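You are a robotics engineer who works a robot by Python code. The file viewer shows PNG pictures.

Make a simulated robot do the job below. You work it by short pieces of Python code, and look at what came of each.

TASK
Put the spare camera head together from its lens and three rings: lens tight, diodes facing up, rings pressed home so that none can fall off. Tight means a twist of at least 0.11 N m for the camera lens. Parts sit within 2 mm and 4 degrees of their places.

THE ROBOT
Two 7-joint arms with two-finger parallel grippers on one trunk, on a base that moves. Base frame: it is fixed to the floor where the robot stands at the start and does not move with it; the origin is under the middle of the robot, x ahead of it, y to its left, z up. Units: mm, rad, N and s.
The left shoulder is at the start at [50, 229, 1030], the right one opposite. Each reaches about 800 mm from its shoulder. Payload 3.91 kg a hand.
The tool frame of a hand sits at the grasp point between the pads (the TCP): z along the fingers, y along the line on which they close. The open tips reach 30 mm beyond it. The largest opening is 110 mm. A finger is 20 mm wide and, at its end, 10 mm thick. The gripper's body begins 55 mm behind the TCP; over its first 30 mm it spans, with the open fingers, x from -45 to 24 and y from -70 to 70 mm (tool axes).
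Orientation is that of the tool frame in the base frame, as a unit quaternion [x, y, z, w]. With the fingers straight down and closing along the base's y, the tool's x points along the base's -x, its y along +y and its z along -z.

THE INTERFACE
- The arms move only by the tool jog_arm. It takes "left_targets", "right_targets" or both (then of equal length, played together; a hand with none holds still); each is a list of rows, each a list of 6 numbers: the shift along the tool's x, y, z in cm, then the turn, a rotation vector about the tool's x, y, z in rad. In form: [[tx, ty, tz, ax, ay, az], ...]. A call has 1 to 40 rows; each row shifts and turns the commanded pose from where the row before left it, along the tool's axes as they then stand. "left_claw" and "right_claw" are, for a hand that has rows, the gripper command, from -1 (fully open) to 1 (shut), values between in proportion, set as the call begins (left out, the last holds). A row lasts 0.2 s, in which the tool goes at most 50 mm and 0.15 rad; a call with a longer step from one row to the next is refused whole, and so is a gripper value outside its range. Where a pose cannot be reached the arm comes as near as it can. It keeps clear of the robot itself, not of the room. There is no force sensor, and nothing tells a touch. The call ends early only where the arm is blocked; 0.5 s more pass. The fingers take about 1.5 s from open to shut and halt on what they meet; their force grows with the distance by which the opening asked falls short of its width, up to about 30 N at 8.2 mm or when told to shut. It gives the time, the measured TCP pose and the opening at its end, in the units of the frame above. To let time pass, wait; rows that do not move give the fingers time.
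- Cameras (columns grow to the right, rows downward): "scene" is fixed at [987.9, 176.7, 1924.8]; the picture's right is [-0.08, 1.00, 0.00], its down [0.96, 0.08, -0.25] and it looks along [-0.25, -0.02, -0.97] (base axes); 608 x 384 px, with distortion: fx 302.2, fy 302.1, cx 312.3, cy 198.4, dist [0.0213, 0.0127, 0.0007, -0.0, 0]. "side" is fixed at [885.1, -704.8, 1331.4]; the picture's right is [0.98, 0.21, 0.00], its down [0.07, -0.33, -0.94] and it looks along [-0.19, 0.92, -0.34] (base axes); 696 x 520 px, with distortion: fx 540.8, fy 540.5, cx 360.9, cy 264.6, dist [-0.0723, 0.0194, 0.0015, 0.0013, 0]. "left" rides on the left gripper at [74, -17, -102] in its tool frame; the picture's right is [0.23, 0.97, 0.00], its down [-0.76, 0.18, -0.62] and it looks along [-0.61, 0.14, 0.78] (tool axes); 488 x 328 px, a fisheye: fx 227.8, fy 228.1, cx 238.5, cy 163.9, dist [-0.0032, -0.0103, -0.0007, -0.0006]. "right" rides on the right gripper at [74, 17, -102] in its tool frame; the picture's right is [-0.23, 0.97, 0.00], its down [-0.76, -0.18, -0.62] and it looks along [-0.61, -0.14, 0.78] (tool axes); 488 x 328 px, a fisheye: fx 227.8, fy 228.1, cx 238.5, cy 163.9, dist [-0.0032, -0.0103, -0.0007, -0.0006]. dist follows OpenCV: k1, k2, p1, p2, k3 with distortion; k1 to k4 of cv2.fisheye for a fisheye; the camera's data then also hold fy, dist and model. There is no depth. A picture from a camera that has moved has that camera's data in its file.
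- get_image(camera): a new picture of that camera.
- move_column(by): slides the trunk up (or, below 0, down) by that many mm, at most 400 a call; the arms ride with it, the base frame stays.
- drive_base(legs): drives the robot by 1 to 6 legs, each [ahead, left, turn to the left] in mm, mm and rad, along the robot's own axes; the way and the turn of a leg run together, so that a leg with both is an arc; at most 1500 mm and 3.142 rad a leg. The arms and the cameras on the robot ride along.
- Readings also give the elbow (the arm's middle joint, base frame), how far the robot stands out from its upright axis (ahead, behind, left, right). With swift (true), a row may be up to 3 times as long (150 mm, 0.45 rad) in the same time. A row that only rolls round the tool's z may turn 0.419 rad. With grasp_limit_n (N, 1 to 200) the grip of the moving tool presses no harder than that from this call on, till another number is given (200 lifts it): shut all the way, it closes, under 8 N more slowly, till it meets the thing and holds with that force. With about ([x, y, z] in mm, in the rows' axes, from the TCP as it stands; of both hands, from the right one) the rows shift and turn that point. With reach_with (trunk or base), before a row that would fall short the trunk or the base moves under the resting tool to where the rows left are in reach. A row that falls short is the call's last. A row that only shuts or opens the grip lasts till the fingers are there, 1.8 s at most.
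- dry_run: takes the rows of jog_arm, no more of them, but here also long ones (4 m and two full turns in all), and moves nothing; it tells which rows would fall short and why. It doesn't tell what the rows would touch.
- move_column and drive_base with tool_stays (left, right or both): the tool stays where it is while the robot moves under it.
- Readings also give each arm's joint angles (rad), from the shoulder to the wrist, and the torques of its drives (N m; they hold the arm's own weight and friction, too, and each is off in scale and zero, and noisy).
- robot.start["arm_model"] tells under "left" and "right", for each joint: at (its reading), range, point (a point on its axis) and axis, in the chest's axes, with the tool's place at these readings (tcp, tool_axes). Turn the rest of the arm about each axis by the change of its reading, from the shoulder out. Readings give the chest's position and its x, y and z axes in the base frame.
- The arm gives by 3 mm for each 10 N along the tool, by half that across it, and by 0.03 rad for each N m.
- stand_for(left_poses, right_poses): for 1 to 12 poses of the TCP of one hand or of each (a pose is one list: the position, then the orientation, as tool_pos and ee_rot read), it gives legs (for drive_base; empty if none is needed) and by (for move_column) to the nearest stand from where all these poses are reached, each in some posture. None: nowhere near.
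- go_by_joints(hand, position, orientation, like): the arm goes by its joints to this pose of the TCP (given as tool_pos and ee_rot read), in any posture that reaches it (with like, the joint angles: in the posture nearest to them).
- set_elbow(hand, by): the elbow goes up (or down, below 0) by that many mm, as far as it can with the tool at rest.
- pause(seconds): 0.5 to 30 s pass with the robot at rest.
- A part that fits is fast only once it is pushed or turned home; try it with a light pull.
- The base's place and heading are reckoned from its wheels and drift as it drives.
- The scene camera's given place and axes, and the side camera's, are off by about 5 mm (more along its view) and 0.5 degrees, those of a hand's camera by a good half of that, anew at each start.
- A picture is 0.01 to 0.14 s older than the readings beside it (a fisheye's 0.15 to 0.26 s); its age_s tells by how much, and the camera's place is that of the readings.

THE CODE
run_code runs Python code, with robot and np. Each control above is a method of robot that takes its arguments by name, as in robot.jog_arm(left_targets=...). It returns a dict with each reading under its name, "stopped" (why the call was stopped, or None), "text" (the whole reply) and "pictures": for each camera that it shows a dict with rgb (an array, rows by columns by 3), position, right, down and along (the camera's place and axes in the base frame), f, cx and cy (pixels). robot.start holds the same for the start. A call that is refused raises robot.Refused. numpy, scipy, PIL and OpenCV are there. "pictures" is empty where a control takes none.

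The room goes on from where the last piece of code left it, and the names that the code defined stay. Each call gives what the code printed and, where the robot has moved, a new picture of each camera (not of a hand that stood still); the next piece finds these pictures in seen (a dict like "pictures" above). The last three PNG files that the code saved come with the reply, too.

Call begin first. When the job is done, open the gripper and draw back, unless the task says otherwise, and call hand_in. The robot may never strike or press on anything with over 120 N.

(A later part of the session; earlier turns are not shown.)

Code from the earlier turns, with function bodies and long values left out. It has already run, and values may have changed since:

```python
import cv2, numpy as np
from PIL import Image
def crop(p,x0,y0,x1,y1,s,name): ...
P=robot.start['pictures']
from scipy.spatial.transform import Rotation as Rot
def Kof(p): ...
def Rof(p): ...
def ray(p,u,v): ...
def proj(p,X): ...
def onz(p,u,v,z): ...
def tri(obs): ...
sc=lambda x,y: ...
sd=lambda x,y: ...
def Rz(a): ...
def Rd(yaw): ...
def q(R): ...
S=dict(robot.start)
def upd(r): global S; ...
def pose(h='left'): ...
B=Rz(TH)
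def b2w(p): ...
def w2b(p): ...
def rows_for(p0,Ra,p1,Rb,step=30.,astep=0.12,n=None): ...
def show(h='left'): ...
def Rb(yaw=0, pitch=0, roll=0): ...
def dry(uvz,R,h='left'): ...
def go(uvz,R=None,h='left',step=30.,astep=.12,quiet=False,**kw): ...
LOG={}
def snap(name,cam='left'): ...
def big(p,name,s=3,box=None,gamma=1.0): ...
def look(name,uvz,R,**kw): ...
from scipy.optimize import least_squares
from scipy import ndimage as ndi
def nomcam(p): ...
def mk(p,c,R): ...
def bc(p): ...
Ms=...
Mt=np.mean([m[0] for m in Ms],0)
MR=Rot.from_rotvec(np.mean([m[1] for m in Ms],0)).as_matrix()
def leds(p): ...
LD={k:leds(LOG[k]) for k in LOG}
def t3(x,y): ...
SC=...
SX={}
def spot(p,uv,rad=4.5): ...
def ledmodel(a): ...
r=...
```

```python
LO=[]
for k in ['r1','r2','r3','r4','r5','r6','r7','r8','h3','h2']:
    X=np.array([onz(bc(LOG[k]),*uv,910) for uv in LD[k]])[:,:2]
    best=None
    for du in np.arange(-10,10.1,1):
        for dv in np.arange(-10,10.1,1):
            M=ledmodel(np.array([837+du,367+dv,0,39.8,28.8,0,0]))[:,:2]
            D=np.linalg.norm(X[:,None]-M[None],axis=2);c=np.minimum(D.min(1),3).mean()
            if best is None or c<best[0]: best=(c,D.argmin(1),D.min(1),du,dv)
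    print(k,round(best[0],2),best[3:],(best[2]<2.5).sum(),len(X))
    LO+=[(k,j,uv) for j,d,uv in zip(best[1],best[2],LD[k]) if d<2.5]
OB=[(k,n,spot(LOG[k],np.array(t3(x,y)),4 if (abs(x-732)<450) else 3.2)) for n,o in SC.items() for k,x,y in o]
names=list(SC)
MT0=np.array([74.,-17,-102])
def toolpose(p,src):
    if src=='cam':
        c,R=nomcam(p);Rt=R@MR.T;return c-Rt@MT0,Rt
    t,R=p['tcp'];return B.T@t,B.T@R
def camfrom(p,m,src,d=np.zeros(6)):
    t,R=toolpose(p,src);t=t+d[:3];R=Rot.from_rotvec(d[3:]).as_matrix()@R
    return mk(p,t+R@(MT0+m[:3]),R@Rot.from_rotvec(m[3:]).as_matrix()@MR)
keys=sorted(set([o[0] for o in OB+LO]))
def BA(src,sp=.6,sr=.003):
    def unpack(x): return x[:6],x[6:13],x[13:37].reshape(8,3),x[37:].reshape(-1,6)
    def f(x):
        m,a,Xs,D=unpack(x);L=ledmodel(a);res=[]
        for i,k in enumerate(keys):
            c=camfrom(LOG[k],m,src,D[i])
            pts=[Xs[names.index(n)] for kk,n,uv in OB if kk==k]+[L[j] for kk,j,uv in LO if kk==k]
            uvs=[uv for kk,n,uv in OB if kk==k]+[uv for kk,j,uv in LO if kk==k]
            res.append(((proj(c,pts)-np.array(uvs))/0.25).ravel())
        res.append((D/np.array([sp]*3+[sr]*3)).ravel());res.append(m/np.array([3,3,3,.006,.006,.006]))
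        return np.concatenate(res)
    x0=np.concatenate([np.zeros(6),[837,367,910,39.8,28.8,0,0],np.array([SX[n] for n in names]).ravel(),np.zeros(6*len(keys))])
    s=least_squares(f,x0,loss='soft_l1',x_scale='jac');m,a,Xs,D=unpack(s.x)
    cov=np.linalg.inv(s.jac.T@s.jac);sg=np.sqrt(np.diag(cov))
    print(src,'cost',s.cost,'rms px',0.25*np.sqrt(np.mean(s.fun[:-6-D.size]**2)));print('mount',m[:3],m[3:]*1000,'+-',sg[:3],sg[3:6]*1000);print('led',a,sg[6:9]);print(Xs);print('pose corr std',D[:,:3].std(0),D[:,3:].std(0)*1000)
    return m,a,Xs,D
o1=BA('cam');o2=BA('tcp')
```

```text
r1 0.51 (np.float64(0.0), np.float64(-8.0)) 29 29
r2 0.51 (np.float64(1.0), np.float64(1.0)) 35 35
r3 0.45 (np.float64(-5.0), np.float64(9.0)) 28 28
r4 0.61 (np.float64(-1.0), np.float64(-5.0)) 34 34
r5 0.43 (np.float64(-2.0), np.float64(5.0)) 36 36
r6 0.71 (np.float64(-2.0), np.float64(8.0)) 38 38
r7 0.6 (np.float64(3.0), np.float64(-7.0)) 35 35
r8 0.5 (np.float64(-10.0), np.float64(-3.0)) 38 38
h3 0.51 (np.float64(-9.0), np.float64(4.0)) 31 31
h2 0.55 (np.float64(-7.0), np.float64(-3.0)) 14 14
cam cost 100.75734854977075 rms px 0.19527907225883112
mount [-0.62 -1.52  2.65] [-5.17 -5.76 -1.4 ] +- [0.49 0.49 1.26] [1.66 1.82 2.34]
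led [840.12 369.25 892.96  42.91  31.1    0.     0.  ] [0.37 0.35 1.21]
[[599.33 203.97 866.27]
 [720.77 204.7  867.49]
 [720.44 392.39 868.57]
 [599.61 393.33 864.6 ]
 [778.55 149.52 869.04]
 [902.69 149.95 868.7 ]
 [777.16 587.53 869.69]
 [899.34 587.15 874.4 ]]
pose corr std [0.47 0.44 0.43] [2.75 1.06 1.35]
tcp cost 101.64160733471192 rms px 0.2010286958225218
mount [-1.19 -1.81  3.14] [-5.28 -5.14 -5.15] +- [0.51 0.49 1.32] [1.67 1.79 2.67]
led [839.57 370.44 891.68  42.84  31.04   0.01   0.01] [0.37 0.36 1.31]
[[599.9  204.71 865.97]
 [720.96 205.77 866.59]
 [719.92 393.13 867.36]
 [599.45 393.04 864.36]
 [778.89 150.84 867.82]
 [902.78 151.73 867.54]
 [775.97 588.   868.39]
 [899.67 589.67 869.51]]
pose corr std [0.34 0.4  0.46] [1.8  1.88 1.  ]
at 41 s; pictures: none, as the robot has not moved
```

```python
_tp=toolpose
def toolpose(p,src='avg'):
    if src!='avg': return _tp(p,src)
    a,Ra=_tp(p,'cam');b,Rb_=_tp(p,'tcp')
    return (a+b)/2,Rot.from_matrix([Ra,Rb_]).mean(weights=[.5,.5]).as_matrix()
MNT,LEDP,XS,DD=BA('avg',.45,.002)
CAM={k:camfrom(LOG[k],MNT,'avg',DD[keys.index(k)] if k in keys else np.zeros(6)) for k in LOG}
MASK=np.zeros((328,488),np.uint8)
cv2.fillPoly(MASK,[(np.array([(0,984),(0,700),(150,620),(215,495),(250,485),(350,350),(440,288),(485,295),(485,380),(395,550),(985,645),(925,470),(965,398),(1000,405),(1075,490),(1170,650),(1464,700),(1464,984)])/3).astype(np.int32)],1)
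yy,xx=np.mgrid[:328,:488];MASK[(xx-238.5)**2+(yy-164)**2>238**2]=1
def circ(a,n=90,a0=0,a1=2*np.pi):
    t=np.linspace(a0,a1,n,endpoint=False);return np.stack([a[0]+a[3]*np.cos(t),a[1]+a[3]*np.sin(t),a[2]+0*t],1)
def edges(c,P3,P3o,pol,w,chan,mask=MASK,thr=4):
    uv=proj(c,P3);t=np.gradient(uv,axis=0);n=np.stack([t[:,1],-t[:,0]],1);n/=np.linalg.norm(n,axis=1)[:,None]
    n*=np.sign(((proj(c,P3o)-uv)*n).sum(1))[:,None]
    g=c['rgb'].astype(float)@np.array(chan,float);s=np.arange(-w-1,w+1.01,.25)
    pts=uv[:,None]+s[None,:,None]*n[:,None]
    pr=ndi.map_coordinates(g,[pts[...,1],pts[...,0]],order=3,mode='nearest');d=ndi.gaussian_filter1d(pr,2,axis=1,order=1)*4
    d=(d*pol if pol else abs(d))[:,4:-4];i=d.argmax(1);ok=(d.max(1)>thr)&(i>0)&(i<d.shape[1]-1)
    ii=np.clip(i,1,d.shape[1]-2);ar=np.arange(len(d));den=d[ar,ii-1]-2*d[ar,ii]+d[ar,ii+1]
    off=s[4:-4][ii]+.25*.5*(d[ar,ii-1]-d[ar,ii+1])/np.where(den==0,-1,den)
    H,W=g.shape;ok&=(uv[:,0]>3)&(uv[:,0]<W-4)&(uv[:,1]>3)&(uv[:,1]<H-4)
    if mask is not None: ok&=mask[np.clip(uv[:,1].astype(int),0,H-1),np.clip(uv[:,0].astype(int),0,W-1)]==0
    return uv+off[:,None]*n,n,ok
def fitcirc(a,cams,pol,chan=(.33,.33,.33),ws=(4,2.5,1.5),side=None,fix=(),mask=MASK,thr=4,name=''):
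    a=np.array(a,float);free=[i for i in range(4) if i not in fix]
    for w in ws:
        E=[]
        for c in cams:
            P3=circ(a);e,n,ok=edges(c,P3,circ(a+[0,0,0,1]),pol,w,chan,mask,thr)
            if side:
                fac=((c['position']-P3)[:,:2]*(P3[:,:2]-a[:2])).sum(1)
                ok&=(fac<0) if side=='far' else (fac>0)
            E.append((c,e,n,ok))
        def f(x):
            b=a.copy();b[free]=x
            return np.concatenate([((proj(c,circ(b))-e)*n).sum(1)[ok] for c,e,n,ok in E])
        s=least_squares(f,a[free],loss='cauchy',f_scale=.3);a[free]=s.x
    print(name,a,'n',len(s.fun),'med',round(float(np.median(abs(s.fun))),2));return a
def C(*k): return [CAM[i] for i in k]
print(tri([(CAM['h1'],*t3(743,252)),(CAM['h2'],*t3(769,161)),(CAM['h3'],*t3(687,257)),(CAM['h5'],*t3(723,319)),(CAM['r5'],*t3(166,90))]))
print('white',tri([(CAM['r1'],*t3(660,286)),(CAM['r2'],*t3(301,235)),(CAM['h1'],*t3(505,499)),(CAM['r5'],*t3(479,518))]))
print('pinR',tri([(CAM['h2'],*t3(553,106)),(CAM['h5'],*t3(765,137)),(CAM['h3'],*t3(630,459)),(CAM['h1'],*t3(536,231)),(CAM['r5'],*t3(43,289))]))
print('pinL',tri([(CAM['h2'],*t3(983,212)),(CAM['h5'],*t3(694,513)),(CAM['r4'],*t3(1310,194)),(CAM['h1'],*t3(933,323)),(CAM['h3'],*t3(755,67))]))
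print('earR',tri([(CAM['r1'],*t3(910,347)),(CAM['r2'],*t3(519,263)),(CAM['r4'],*t3(581,143)),(CAM['r5'],*t3(629,402))]))
print('earL',tri([(CAM['r3'],*t3(614,277)),(CAM['r2'],*t3(888,339)),(CAM['r5'],*t3(955,181)),(CAM['h3'],*t3(1192,97))]))
print('lenstop',tri([(CAM['l1'],*t3(754,357)),(CAM['r5'],*t3(1243,534)),(CAM['h5'],*t3(103,526))]))
```

```text
avg cost 102.86786290639797 rms px 0.20485483368726767
mount [-0.9  -1.7   3.02] [-5.28 -5.55 -3.59] +- [0.44 0.41 0.98] [1.38 1.58 2.01]
led [839.87 369.83 892.27  42.86  31.06   0.     0.  ] [0.29 0.28 0.93]
[[599.67 204.23 866.05]
 [720.92 205.24 867.11]
 [720.23 392.74 867.83]
 [599.4  393.47 863.7 ]
 [778.82 150.2  868.12]
 [902.75 150.99 868.13]
 [776.63 587.61 869.06]
 [899.15 587.71 872.12]]
pose corr std [0.3  0.32 0.22] [1.46 0.78 0.82]
(array([660.35, 298.89, 933.39]), array([0.36, 0.5 , 0.18, 0.68, 0.45]))
white (array([840.54, 214.55, 879.21]), array([0.3 , 0.8 , 0.57, 0.57]))
pinR (array([659.71, 232.09, 956.43]), array([0.41, 0.39, 0.58, 0.66, 0.34]))
pinL (array([659.58, 364.52, 957.19]), array([0.16, 0.39, 0.7 , 0.74, 0.63]))
earR (array([840.28, 303.85, 881.35]), array([0.54, 0.55, 1.28, 0.9 ]))
earL (array([840.17, 436.43, 881.11]), array([0.11, 0.35, 0.9 , 0.57]))
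lenstop (array([1061.11,  496.57,  897.11]), array([0.5 , 1.09, 1.26]))
at 41 s; pictures: none, as the robot has not moved
```

```python
H=C('h1','h2','h3','h4','h5','r5','r6')
mo=fitcirc([660,298.7,933,17],H,-1,chan=(1,0,0),name='mount out')
mi=fitcirc([660,298.7,933,12.7],H,1,chan=(1,0,0),name='mount in')
W=C('r1','r2','r3','h1','r6','r8','h5')
wo=fitcirc([840.3,214.5,881,47],W,-1,name='white out',side='far')
wi=fitcirc([840.3,214.5,881,22],W,1,name='white in',side='near')
wo2=fitcirc([840.3,214.5,881,47],W,-1,name='white out all')
Lc=C('r1','r2','r3','r4','r5','r6','r7','r8','h3')
lo=fitcirc([840,370,903,53],Lc,1,name='led out top',side='far',thr=3)
lb=fitcirc([840,370,878,53],Lc,1,chan=(0,0,1),name='led out bottom',side='near',thr=2)
Bc=C('r1','r2','r3','r4','r5','r7','r8','l1')
bo=fitcirc([840,526,890,55],Bc,-1,chan=(-1,0,1),name='blue out top',side='far')
bi=fitcirc([840,526,890,43],Bc,1,chan=(-1,0,1),name='blue in top')
def overlay(c,curves,box,s=6,gamma=.6):
    x0,y0,x1,y1=box;im=c['rgb'][y0:y1,x0:x1];im=(255*(im/255.)**gamma).astype(np.uint8)
    im=cv2.resize(im,None,fx=s,fy=s,interpolation=cv2.INTER_CUBIC)
    for i,P3 in enumerate(curves):
        for uv in proj(c,P3):
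            cv2.circle(im,(int(round(((uv[0]-x0+.5)*s-.5)*8)),int(round(((uv[1]-y0+.5)*s-.5)*8))),8,[(255,0,0),(255,255,0),(0,255,255),(255,0,255),(0,255,0)][i%5],-1,cv2.LINE_AA,3)
    return im
def around(c,X,half,curves=(),s=6,gamma=.6):
    uv=proj(c,X)[0];H_,W_=c['rgb'].shape[:2];x0=int(np.clip(uv[0]-half,0,W_-2*half));y0=int(np.clip(uv[1]-half,0,H_-2*half))
    return overlay(c,curves,(x0,y0,x0+2*half,y0+2*half),s,gamma)
def grid(ims,name,nc=2):
    while len(ims)%nc: ims=ims+[ims[0]*0]
    Image.fromarray(np.vstack([np.hstack(ims[i:i+nc]) for i in range(0,len(ims),nc)])).save(name)
grid([around(CAM[k],[840,370,890],75,[circ(lo,40),circ(lb,40)],5,.45) for k in ['r1','r3','r4','r5']],'a.png')
grid([around(CAM[k],[840,526,890],70,[circ(bo,40),circ(bi,40)],5,.6) for k in ['r2','r3','r4','r7']],'b.png')
grid([around(CAM[k],[1061,497,880],25,[],14,.45) for k in ['l1','r5']],'c.png')
```

```text
mount out [660.18 298.85 935.07  17.66] n 560 med 0.15
mount in [660.18 298.81 935.01  12.39] n 582 med 0.14
white out [840.74 214.68 882.28  50.57] n 343 med 0.11
white in [840.72 214.64 882.25  24.39] n 213 med 0.12
white out all [840.74 214.68 882.23  50.6 ] n 503 med 0.12
led out top [839.97 370.07 901.04  54.78] n 453 med 0.13
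led out bottom [839.86 369.9  876.62  54.64] n 191 med 0.13
blue out top [846.35 529.88 887.52  56.42] n 207 med 0.42
blue in top [847.57 529.24 886.37  43.06] n 346 med 0.52
at 41 s; pictures: a.png, b.png, c.png
```

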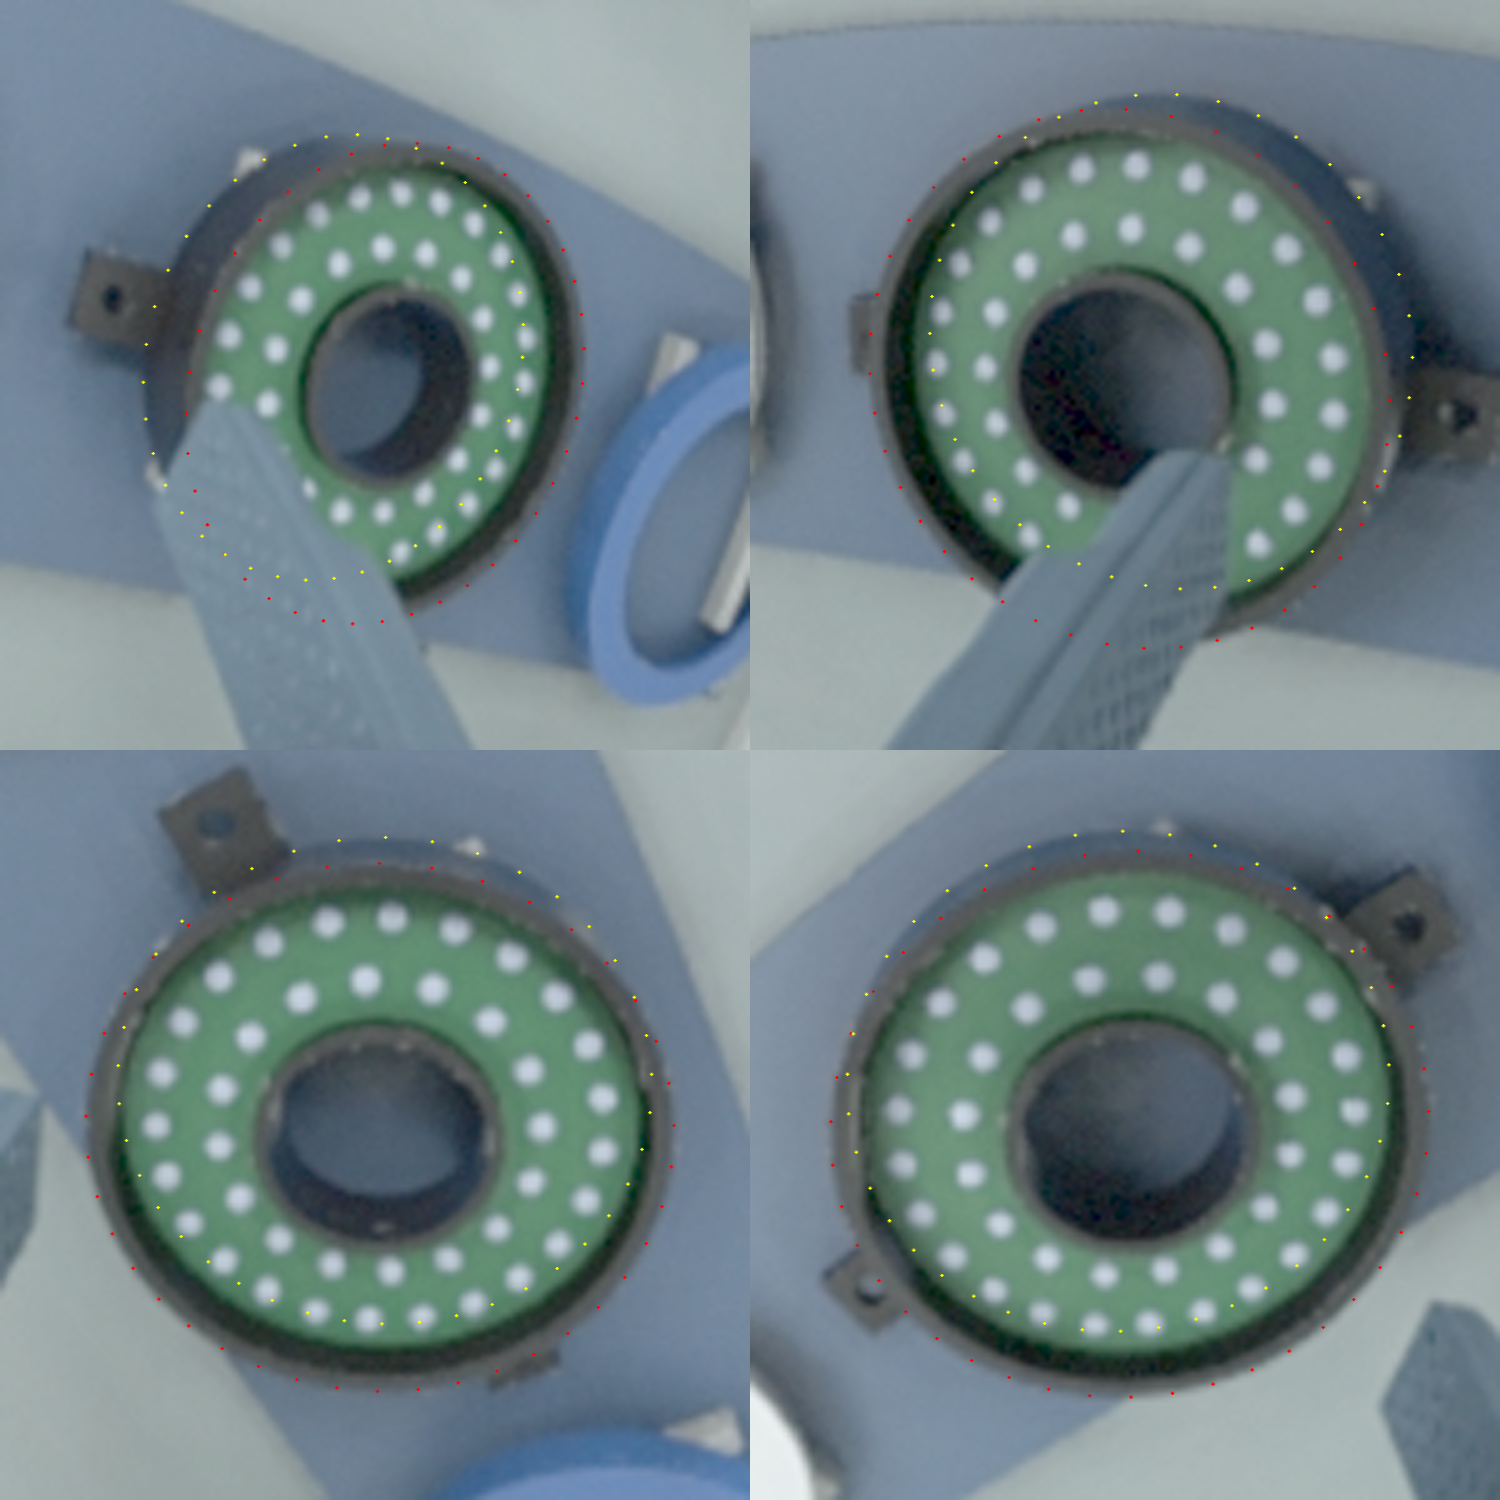

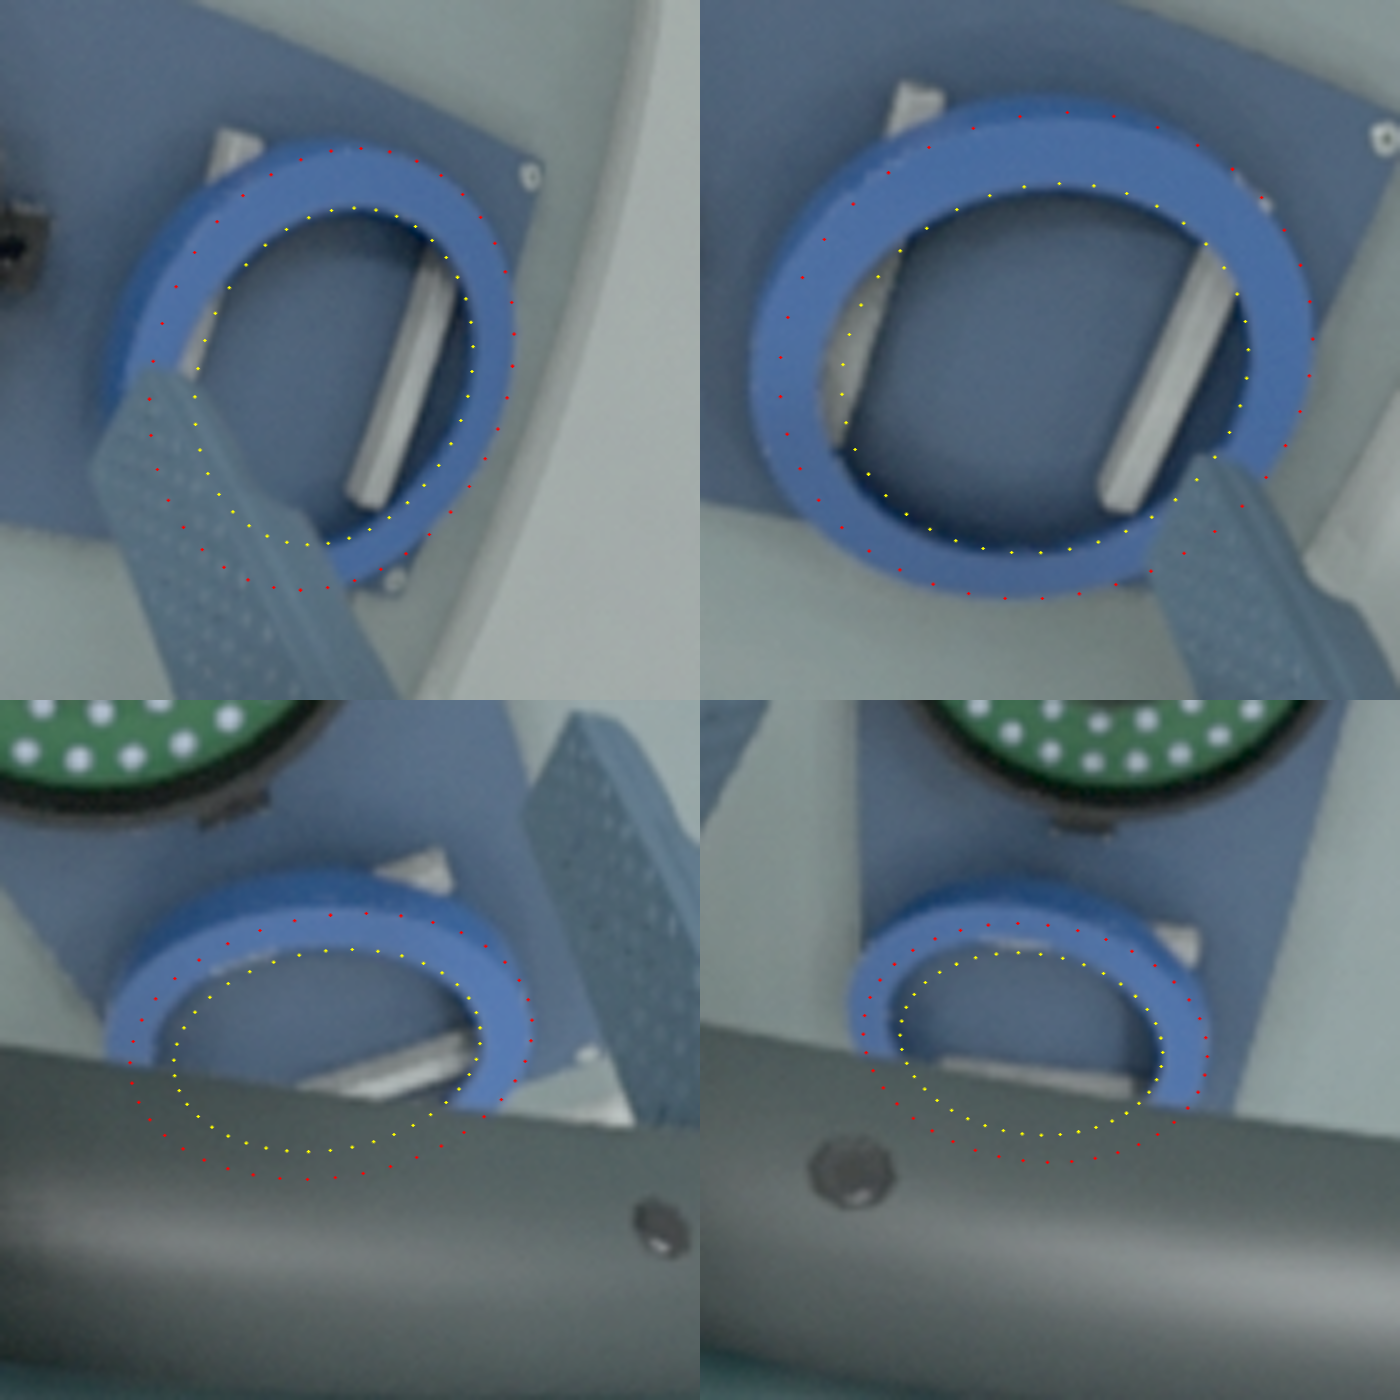

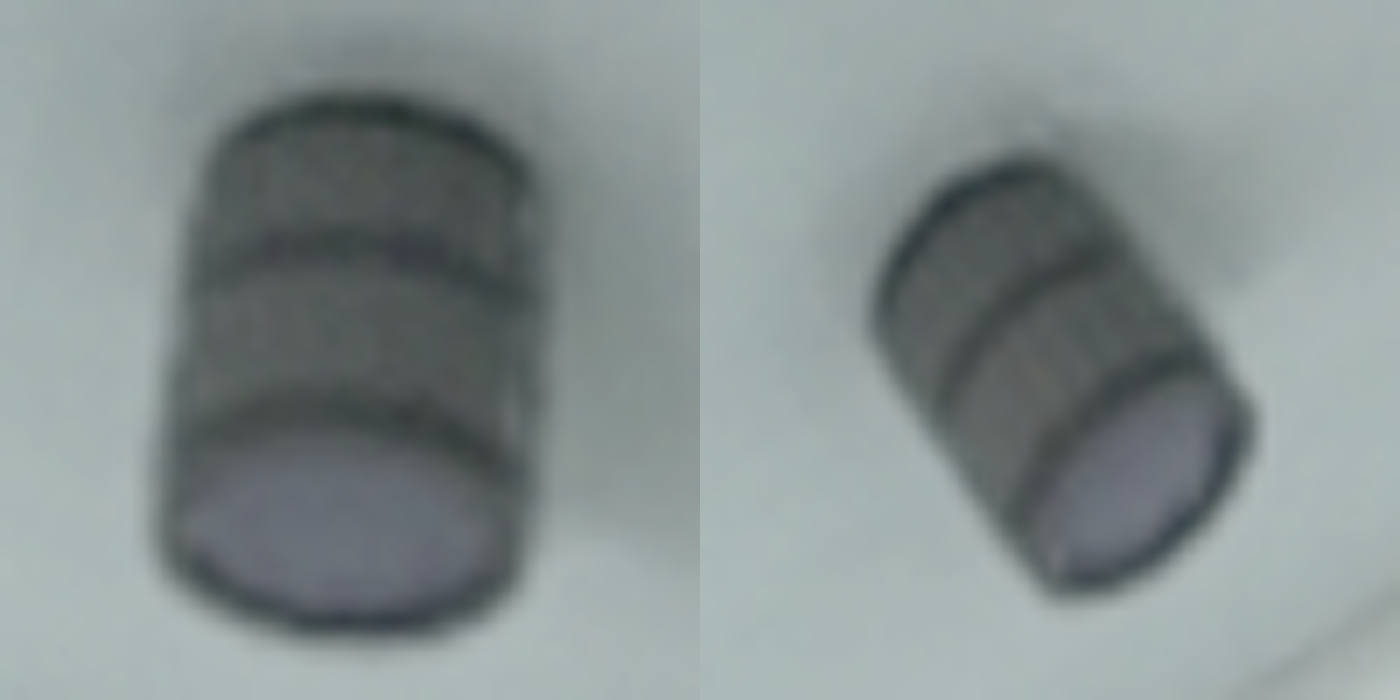

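```python
bo=fitcirc([850,526,887,59],Bc,-1,chan=(-1,0,1),name='blue out top',side='far')
bi=fitcirc([850,526,887,46],Bc,1,chan=(1,0,-1),name='blue in top')
go([820,330,1090],Rb(0.3,0))
r=upd(robot.drive_base(legs=[[0,0,-0.87],[-133,149,0]]))
print(w2b(S['chest position']),S['chest axes'],S['robot x, y, heading'],S['stands out']);show()
dry([1061,497,905],Rb(0,0))
```

```text
blue out top [846.37 528.67 882.48  61.95] n 230 med 0.35
blue in top [846.46 529.05 881.99  62.18] n 323 med 0.44
left uvz [ 819.67  329.51 1089.2 ] rot [-0.002, -0.004, 0.3] open 110.0 q [ 2.02  0.77 -1.98  1.34  1.9  -1.56  0.81] elb [ 548.09  459.24 1278.2 ] tq [15.73 -3.37  6.35 -1.59  0.09  0.01  0.07]
[ 314.98  229.04 1179.7 ] [[0.4638, -0.8859, 0.0002], [0.8859, 0.4638, -0.0003], [0.0002, 0.0004, 1.0]] [351.7, 158.4, -1.093] [586.0, 295.0, 501.0, 402.0]
left uvz [ 887.15   -0.36 1090.2 ] rot [-0.004, -0.002, -0.584] open 110.0 q [ 2.02  0.77 -1.98  1.34  1.9  -1.56  0.81] elb [ 816.54  290.1  1276.3 ] tq [15.92 -2.79  6.05 -1.39  0.01  0.12  0.1 ]
[1061, 497, 905] every row is in reach
at 47 s; pictures: scene, right, left, side
```

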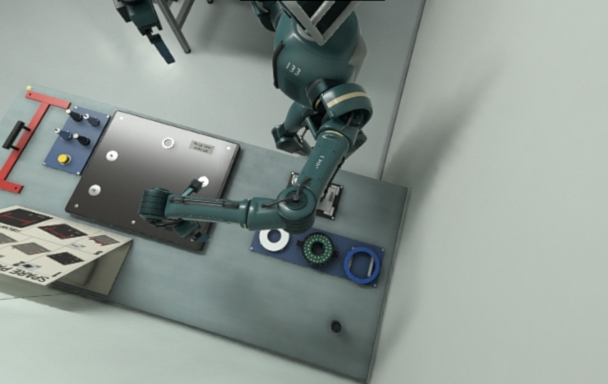

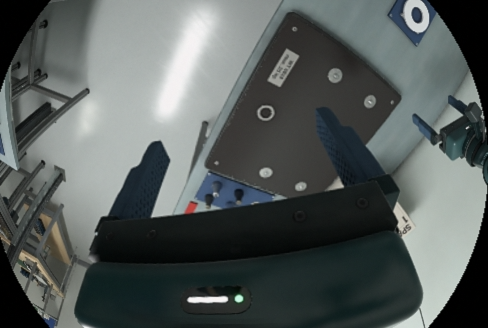

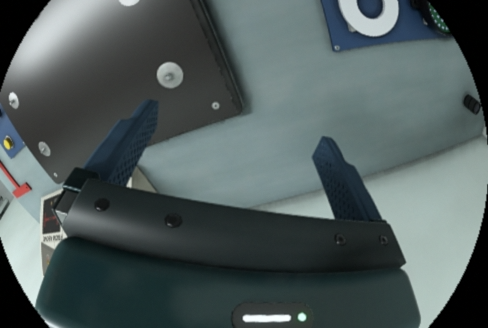

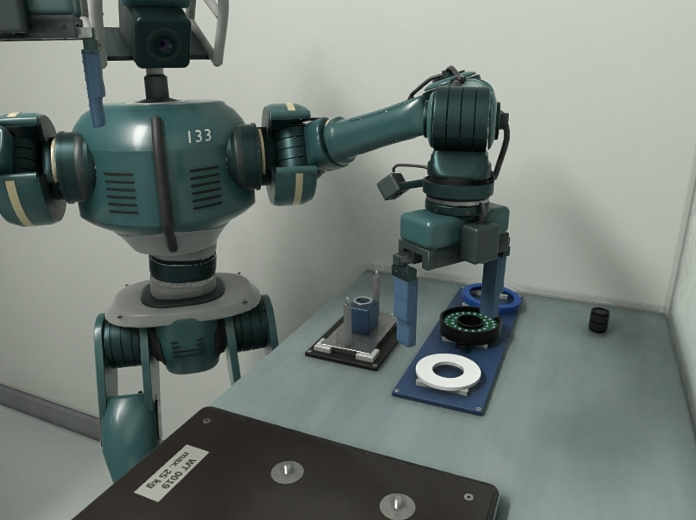

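```python
go([990,200,1080],Rb(-0.2,0))
go([1040,370,1040],Rb(0,0))
if w2b(S['left_elbow'])[1]<530:
    look('l2',[1050,470,1000],Rb(0,0)); big(LOG['l2'],'a.png')
```

```text
left uvz [ 991.12  200.5  1081.8 ] rot [-0.002, 0.004, -0.201] open 110.0 q [ 2.12  1.26 -2.    1.38  1.72 -1.69  0.79] elb [ 810.35  438.94 1231.3 ] tq [10.92 -6.6   6.18 -0.22 -0.07  0.05  0.14]
left uvz [1040.09  368.68 1038.5 ] rot [0.0, -0.002, -0.0] open 110.0 q [ 2.1   1.57 -1.94  1.24  1.52 -1.71  0.56] elb [ 777.31  509.79 1185.6 ] tq [ 7.39 -7.15  6.33  0.83 -0.09  0.    0.13]
left uvz [1049.35  471.98 1000.1 ] rot [0.0, -0.004, -0.0] open 110.0 q [ 2.05  1.69 -1.92  1.08  1.47 -1.65  0.29] elb [ 755.47  538.01 1167.8 ] tq [ 4.66 -7.21  5.52  0.83 -0.05  0.17  0.08]
at 53 s; pictures: scene, left, side, a.png
```

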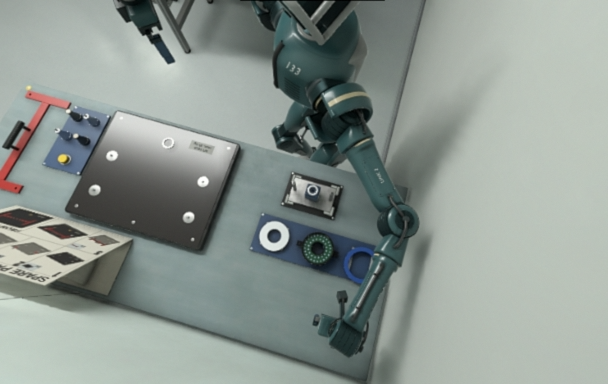

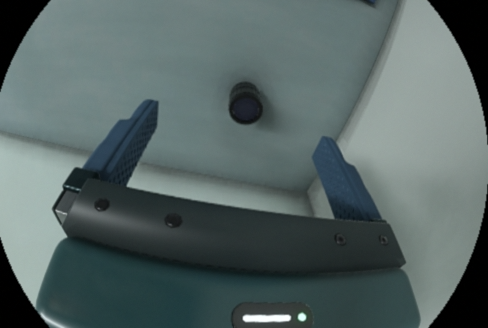

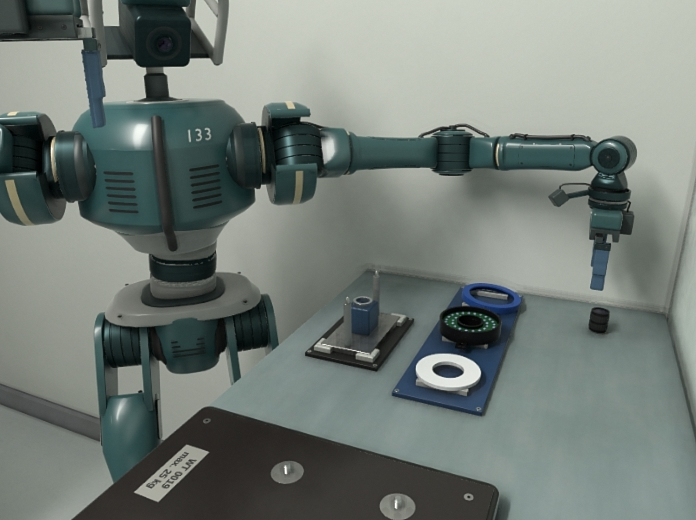

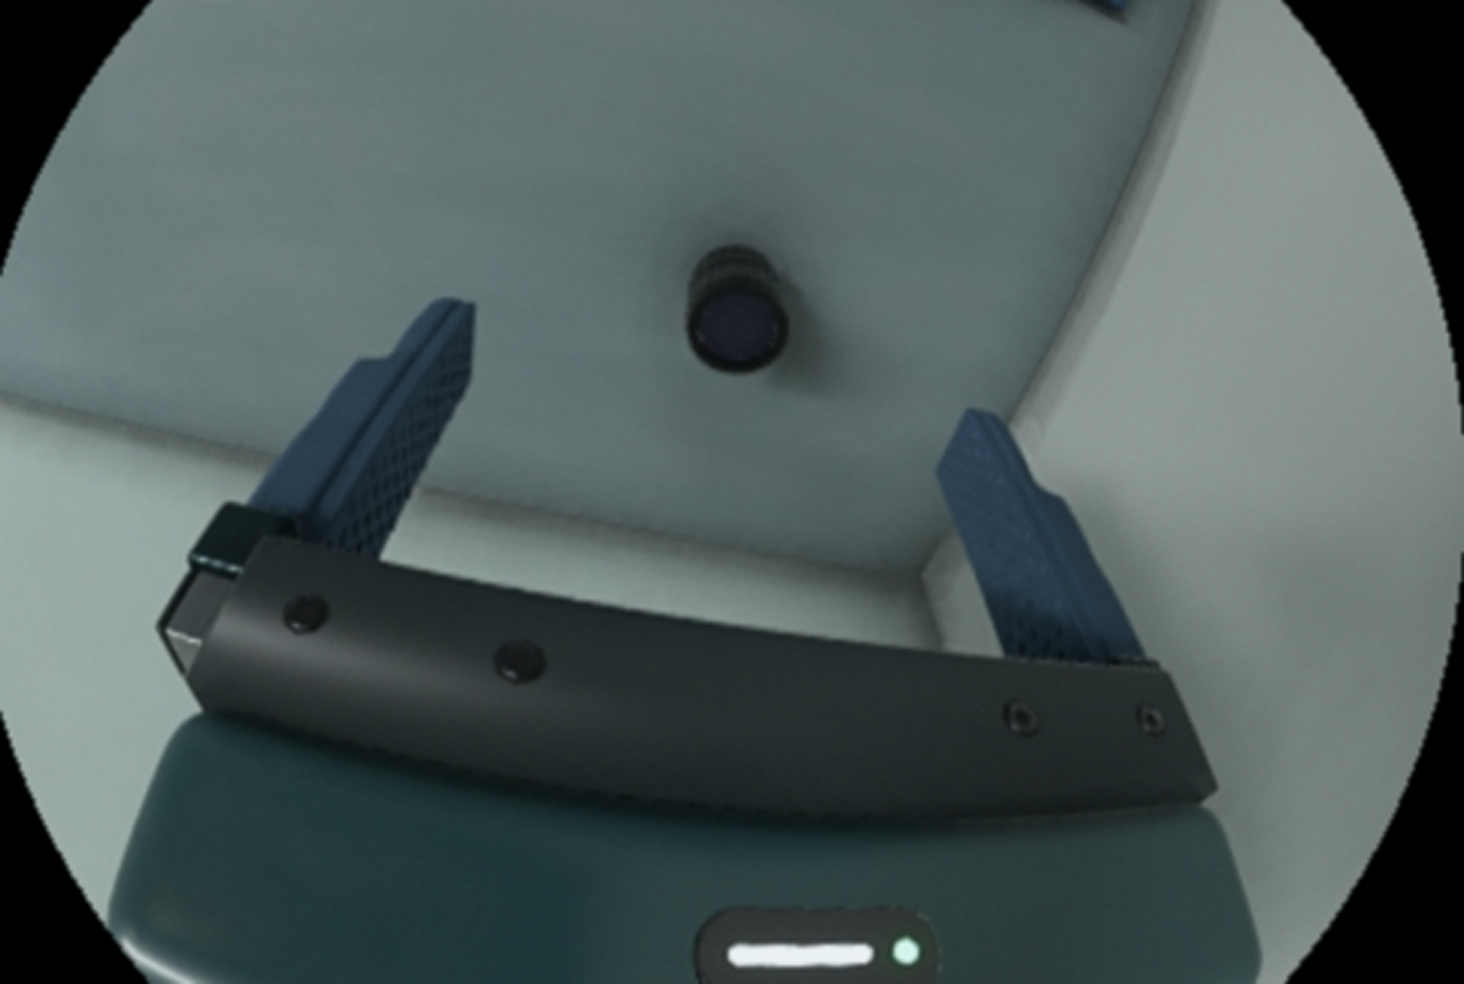

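```python
def cam(k): 
    CAM[k]=camfrom(LOG[k],MNT,'avg');return CAM[k]
look('l3',[1061,490,960],Rb(1.3,0))
look('l4',[1061,497,960],Rb(-0.6,0))
look('l5',[1061,497,950],Rb(0,0))
Ls=[cam(k) for k in ['l2','l3','l4','l5']]
lt=fitcirc([1061,497,899,15.5],Ls,1,side='far',ws=(6,4,2,1.5),name='lens top')
lbm=fitcirc([lt[0],lt[1],866,15.5],Ls,1,side='near',ws=(4,2,1.5),fix=(0,1),name='lens bottom')
grid([around(c,lt[:3]-[0,0,15],35,[circ(lt,30),circ(lbm,30)],9,.5) for c in Ls],'a.png')
```

```text
left uvz [1062.01  489.04  960.8 ] rot [0.003, -0.006, 1.298] open 110.0 q [ 1.89  1.64 -1.97  0.95  1.6  -1.49  1.5 ] elb [ 765.31  527.25 1173.1 ] tq [ 4.87 -4.95  5.15  0.12  0.06  0.2   0.12]
left uvz [1060.86  496.76  959.2 ] rot [-0.002, 0.004, -0.601] open 110.0 q [ 1.76  1.64 -1.86  0.93  1.63 -1.48 -0.43] elb [ 762.27  532.15 1175.8 ] tq [ 4.61 -3.31  5.4  -0.11  0.    0.08  0.07]
left uvz [1061.24  498.37  950.4 ] rot [0.0, -0.002, 0.002] open 110.0 q [ 1.7   1.64 -1.85  0.93  1.66 -1.44  0.17] elb [ 762.92  530.44 1177.2 ] tq [ 5.68 -2.85  5.3   0.   -0.08  0.02  0.08]
lens top [1094.81  488.59  875.19    0.31] n 40 med 0.1
lens bottom [1094.81  488.59  866.78   14.23] n 9 med 0.99
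at 63 s; pictures: scene, left, side, a.png
```

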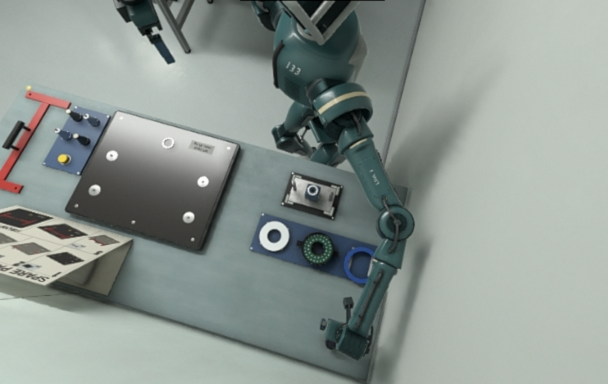

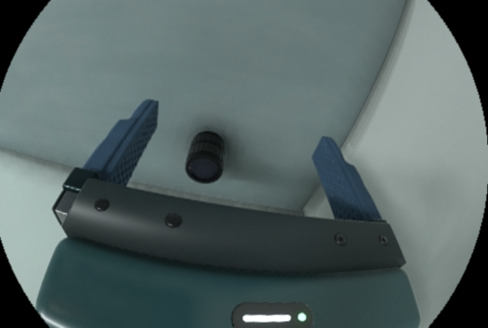

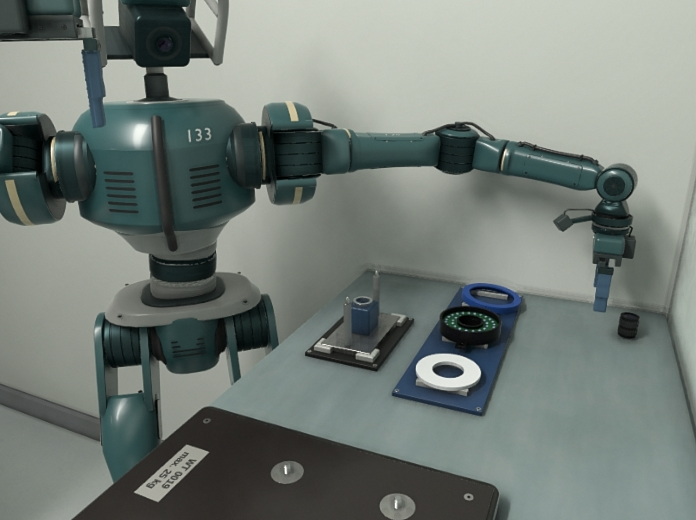

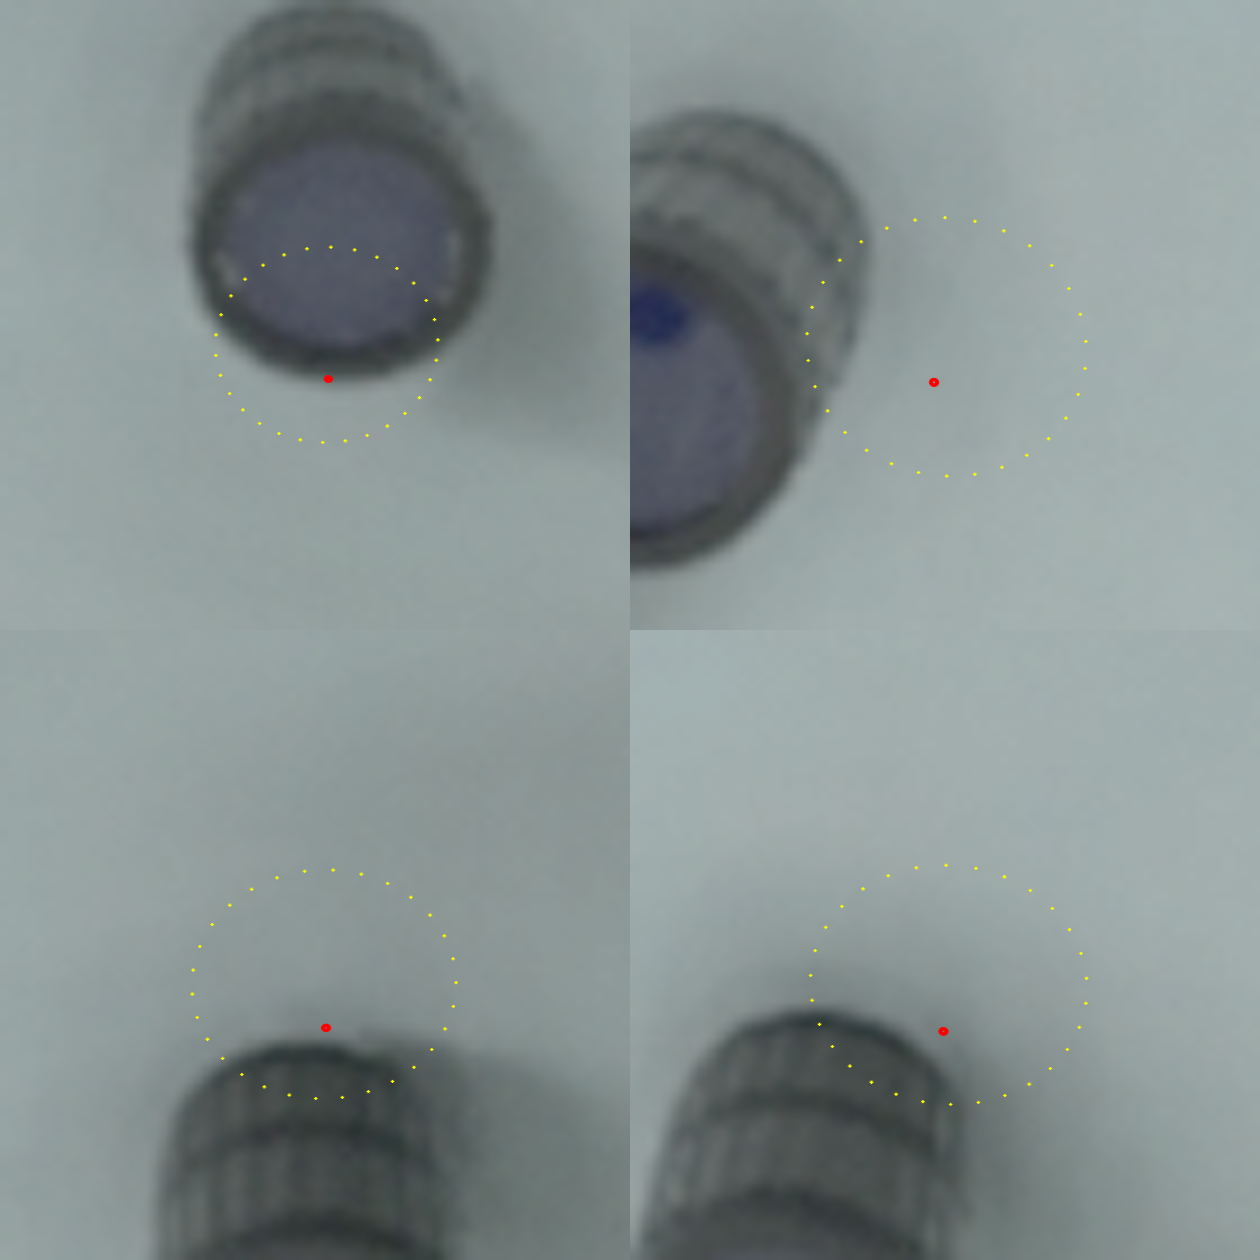

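```python
def blob(c):
    g=c['rgb'].astype(float);m=(g.mean(2)<48)&(MASK==0);m=ndi.binary_opening(m,iterations=2);lab,n=ndi.label(m);sz=ndi.sum(m,lab,range(1,n+1));return np.array(ndi.center_of_mass(lab==1+np.argmax(sz)))[::-1]
for k in ['l2','l3','l4','l5']: print(k,blob(CAM[k]),onz(CAM[k],*blob(CAM[k]),882))
print(onz(bc(P['side']),598,320,897),onz(bc(P['side']),628,326,897))
grid([cv2.resize(CAM[k]['rgb'],None,fx=1.5,fy=1.5) for k in ['l2','l3','l4','l5']],'a.png')
```

```text
l2 [245.3  103.46] [1067.59  482.97  882.  ]
l3 [403.13  65.54] [909.88 447.02 882.  ]
l4 [244.42 157.73] [1117.45  479.82  882.  ]
l5 [206.37 156.88] [1119.    479.42  882.  ]
[1056.76  486.14  897.  ] [1108.6   480.55  897.  ]
at 63 s; pictures: a.png
```

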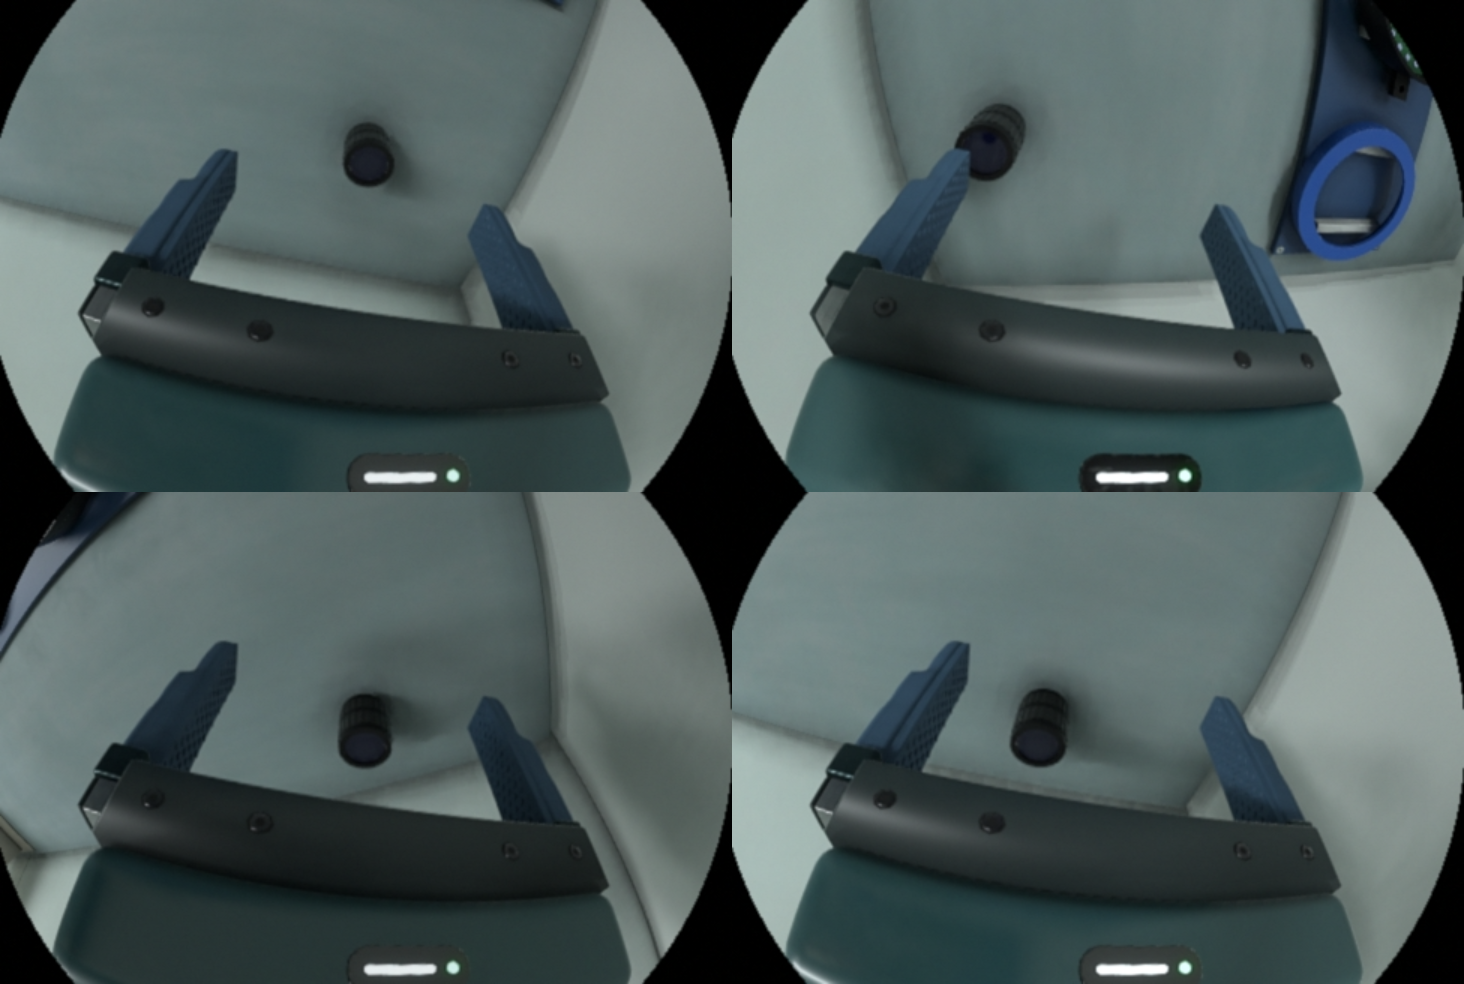

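```python
Ls=[CAM[k] for k in ['l3','l4','l5']]
lt=fitcirc([1117,480,899,15.5],Ls,1,side='far',ws=(6,4,2,1.5),name='lens top')
lbm=fitcirc([lt[0],lt[1],866,15.5],Ls,1,side='near',ws=(4,2,1.5),fix=(0,1),name='lens bottom')
grid([around(c,lt[:3]-[0,0,15],35,[circ(lt,30),circ(lbm,30)],7,.5) for c in Ls],'a.png',3)
dry([lt[0],lt[1],950],Rb())
dry([lt[0],lt[1],905],Rb())
crop(seen['scene'],240,60,420,220,6,'b.png')
```

```text
lens top [1117.88  478.16  900.97   15.96] n 125 med 0.24
lens bottom [1117.88  478.16  863.35   16.31] n 117 med 0.25
[np.float64(1117.8758323461473), np.float64(478.1610055016271), 950] every row is in reach
[np.float64(1117.8758323461473), np.float64(478.1610055016271), 905] left hand would fall short: row 2 (row 2: the arm is stretched; short by 8.0 mm and 0.0 rad; the last pose is in reach with the trunk moved by -100.0 mm; with reach_with the robot looks for a place from which the rows are in reach)
at 63 s; pictures: scene, side, a.png, b.png
```

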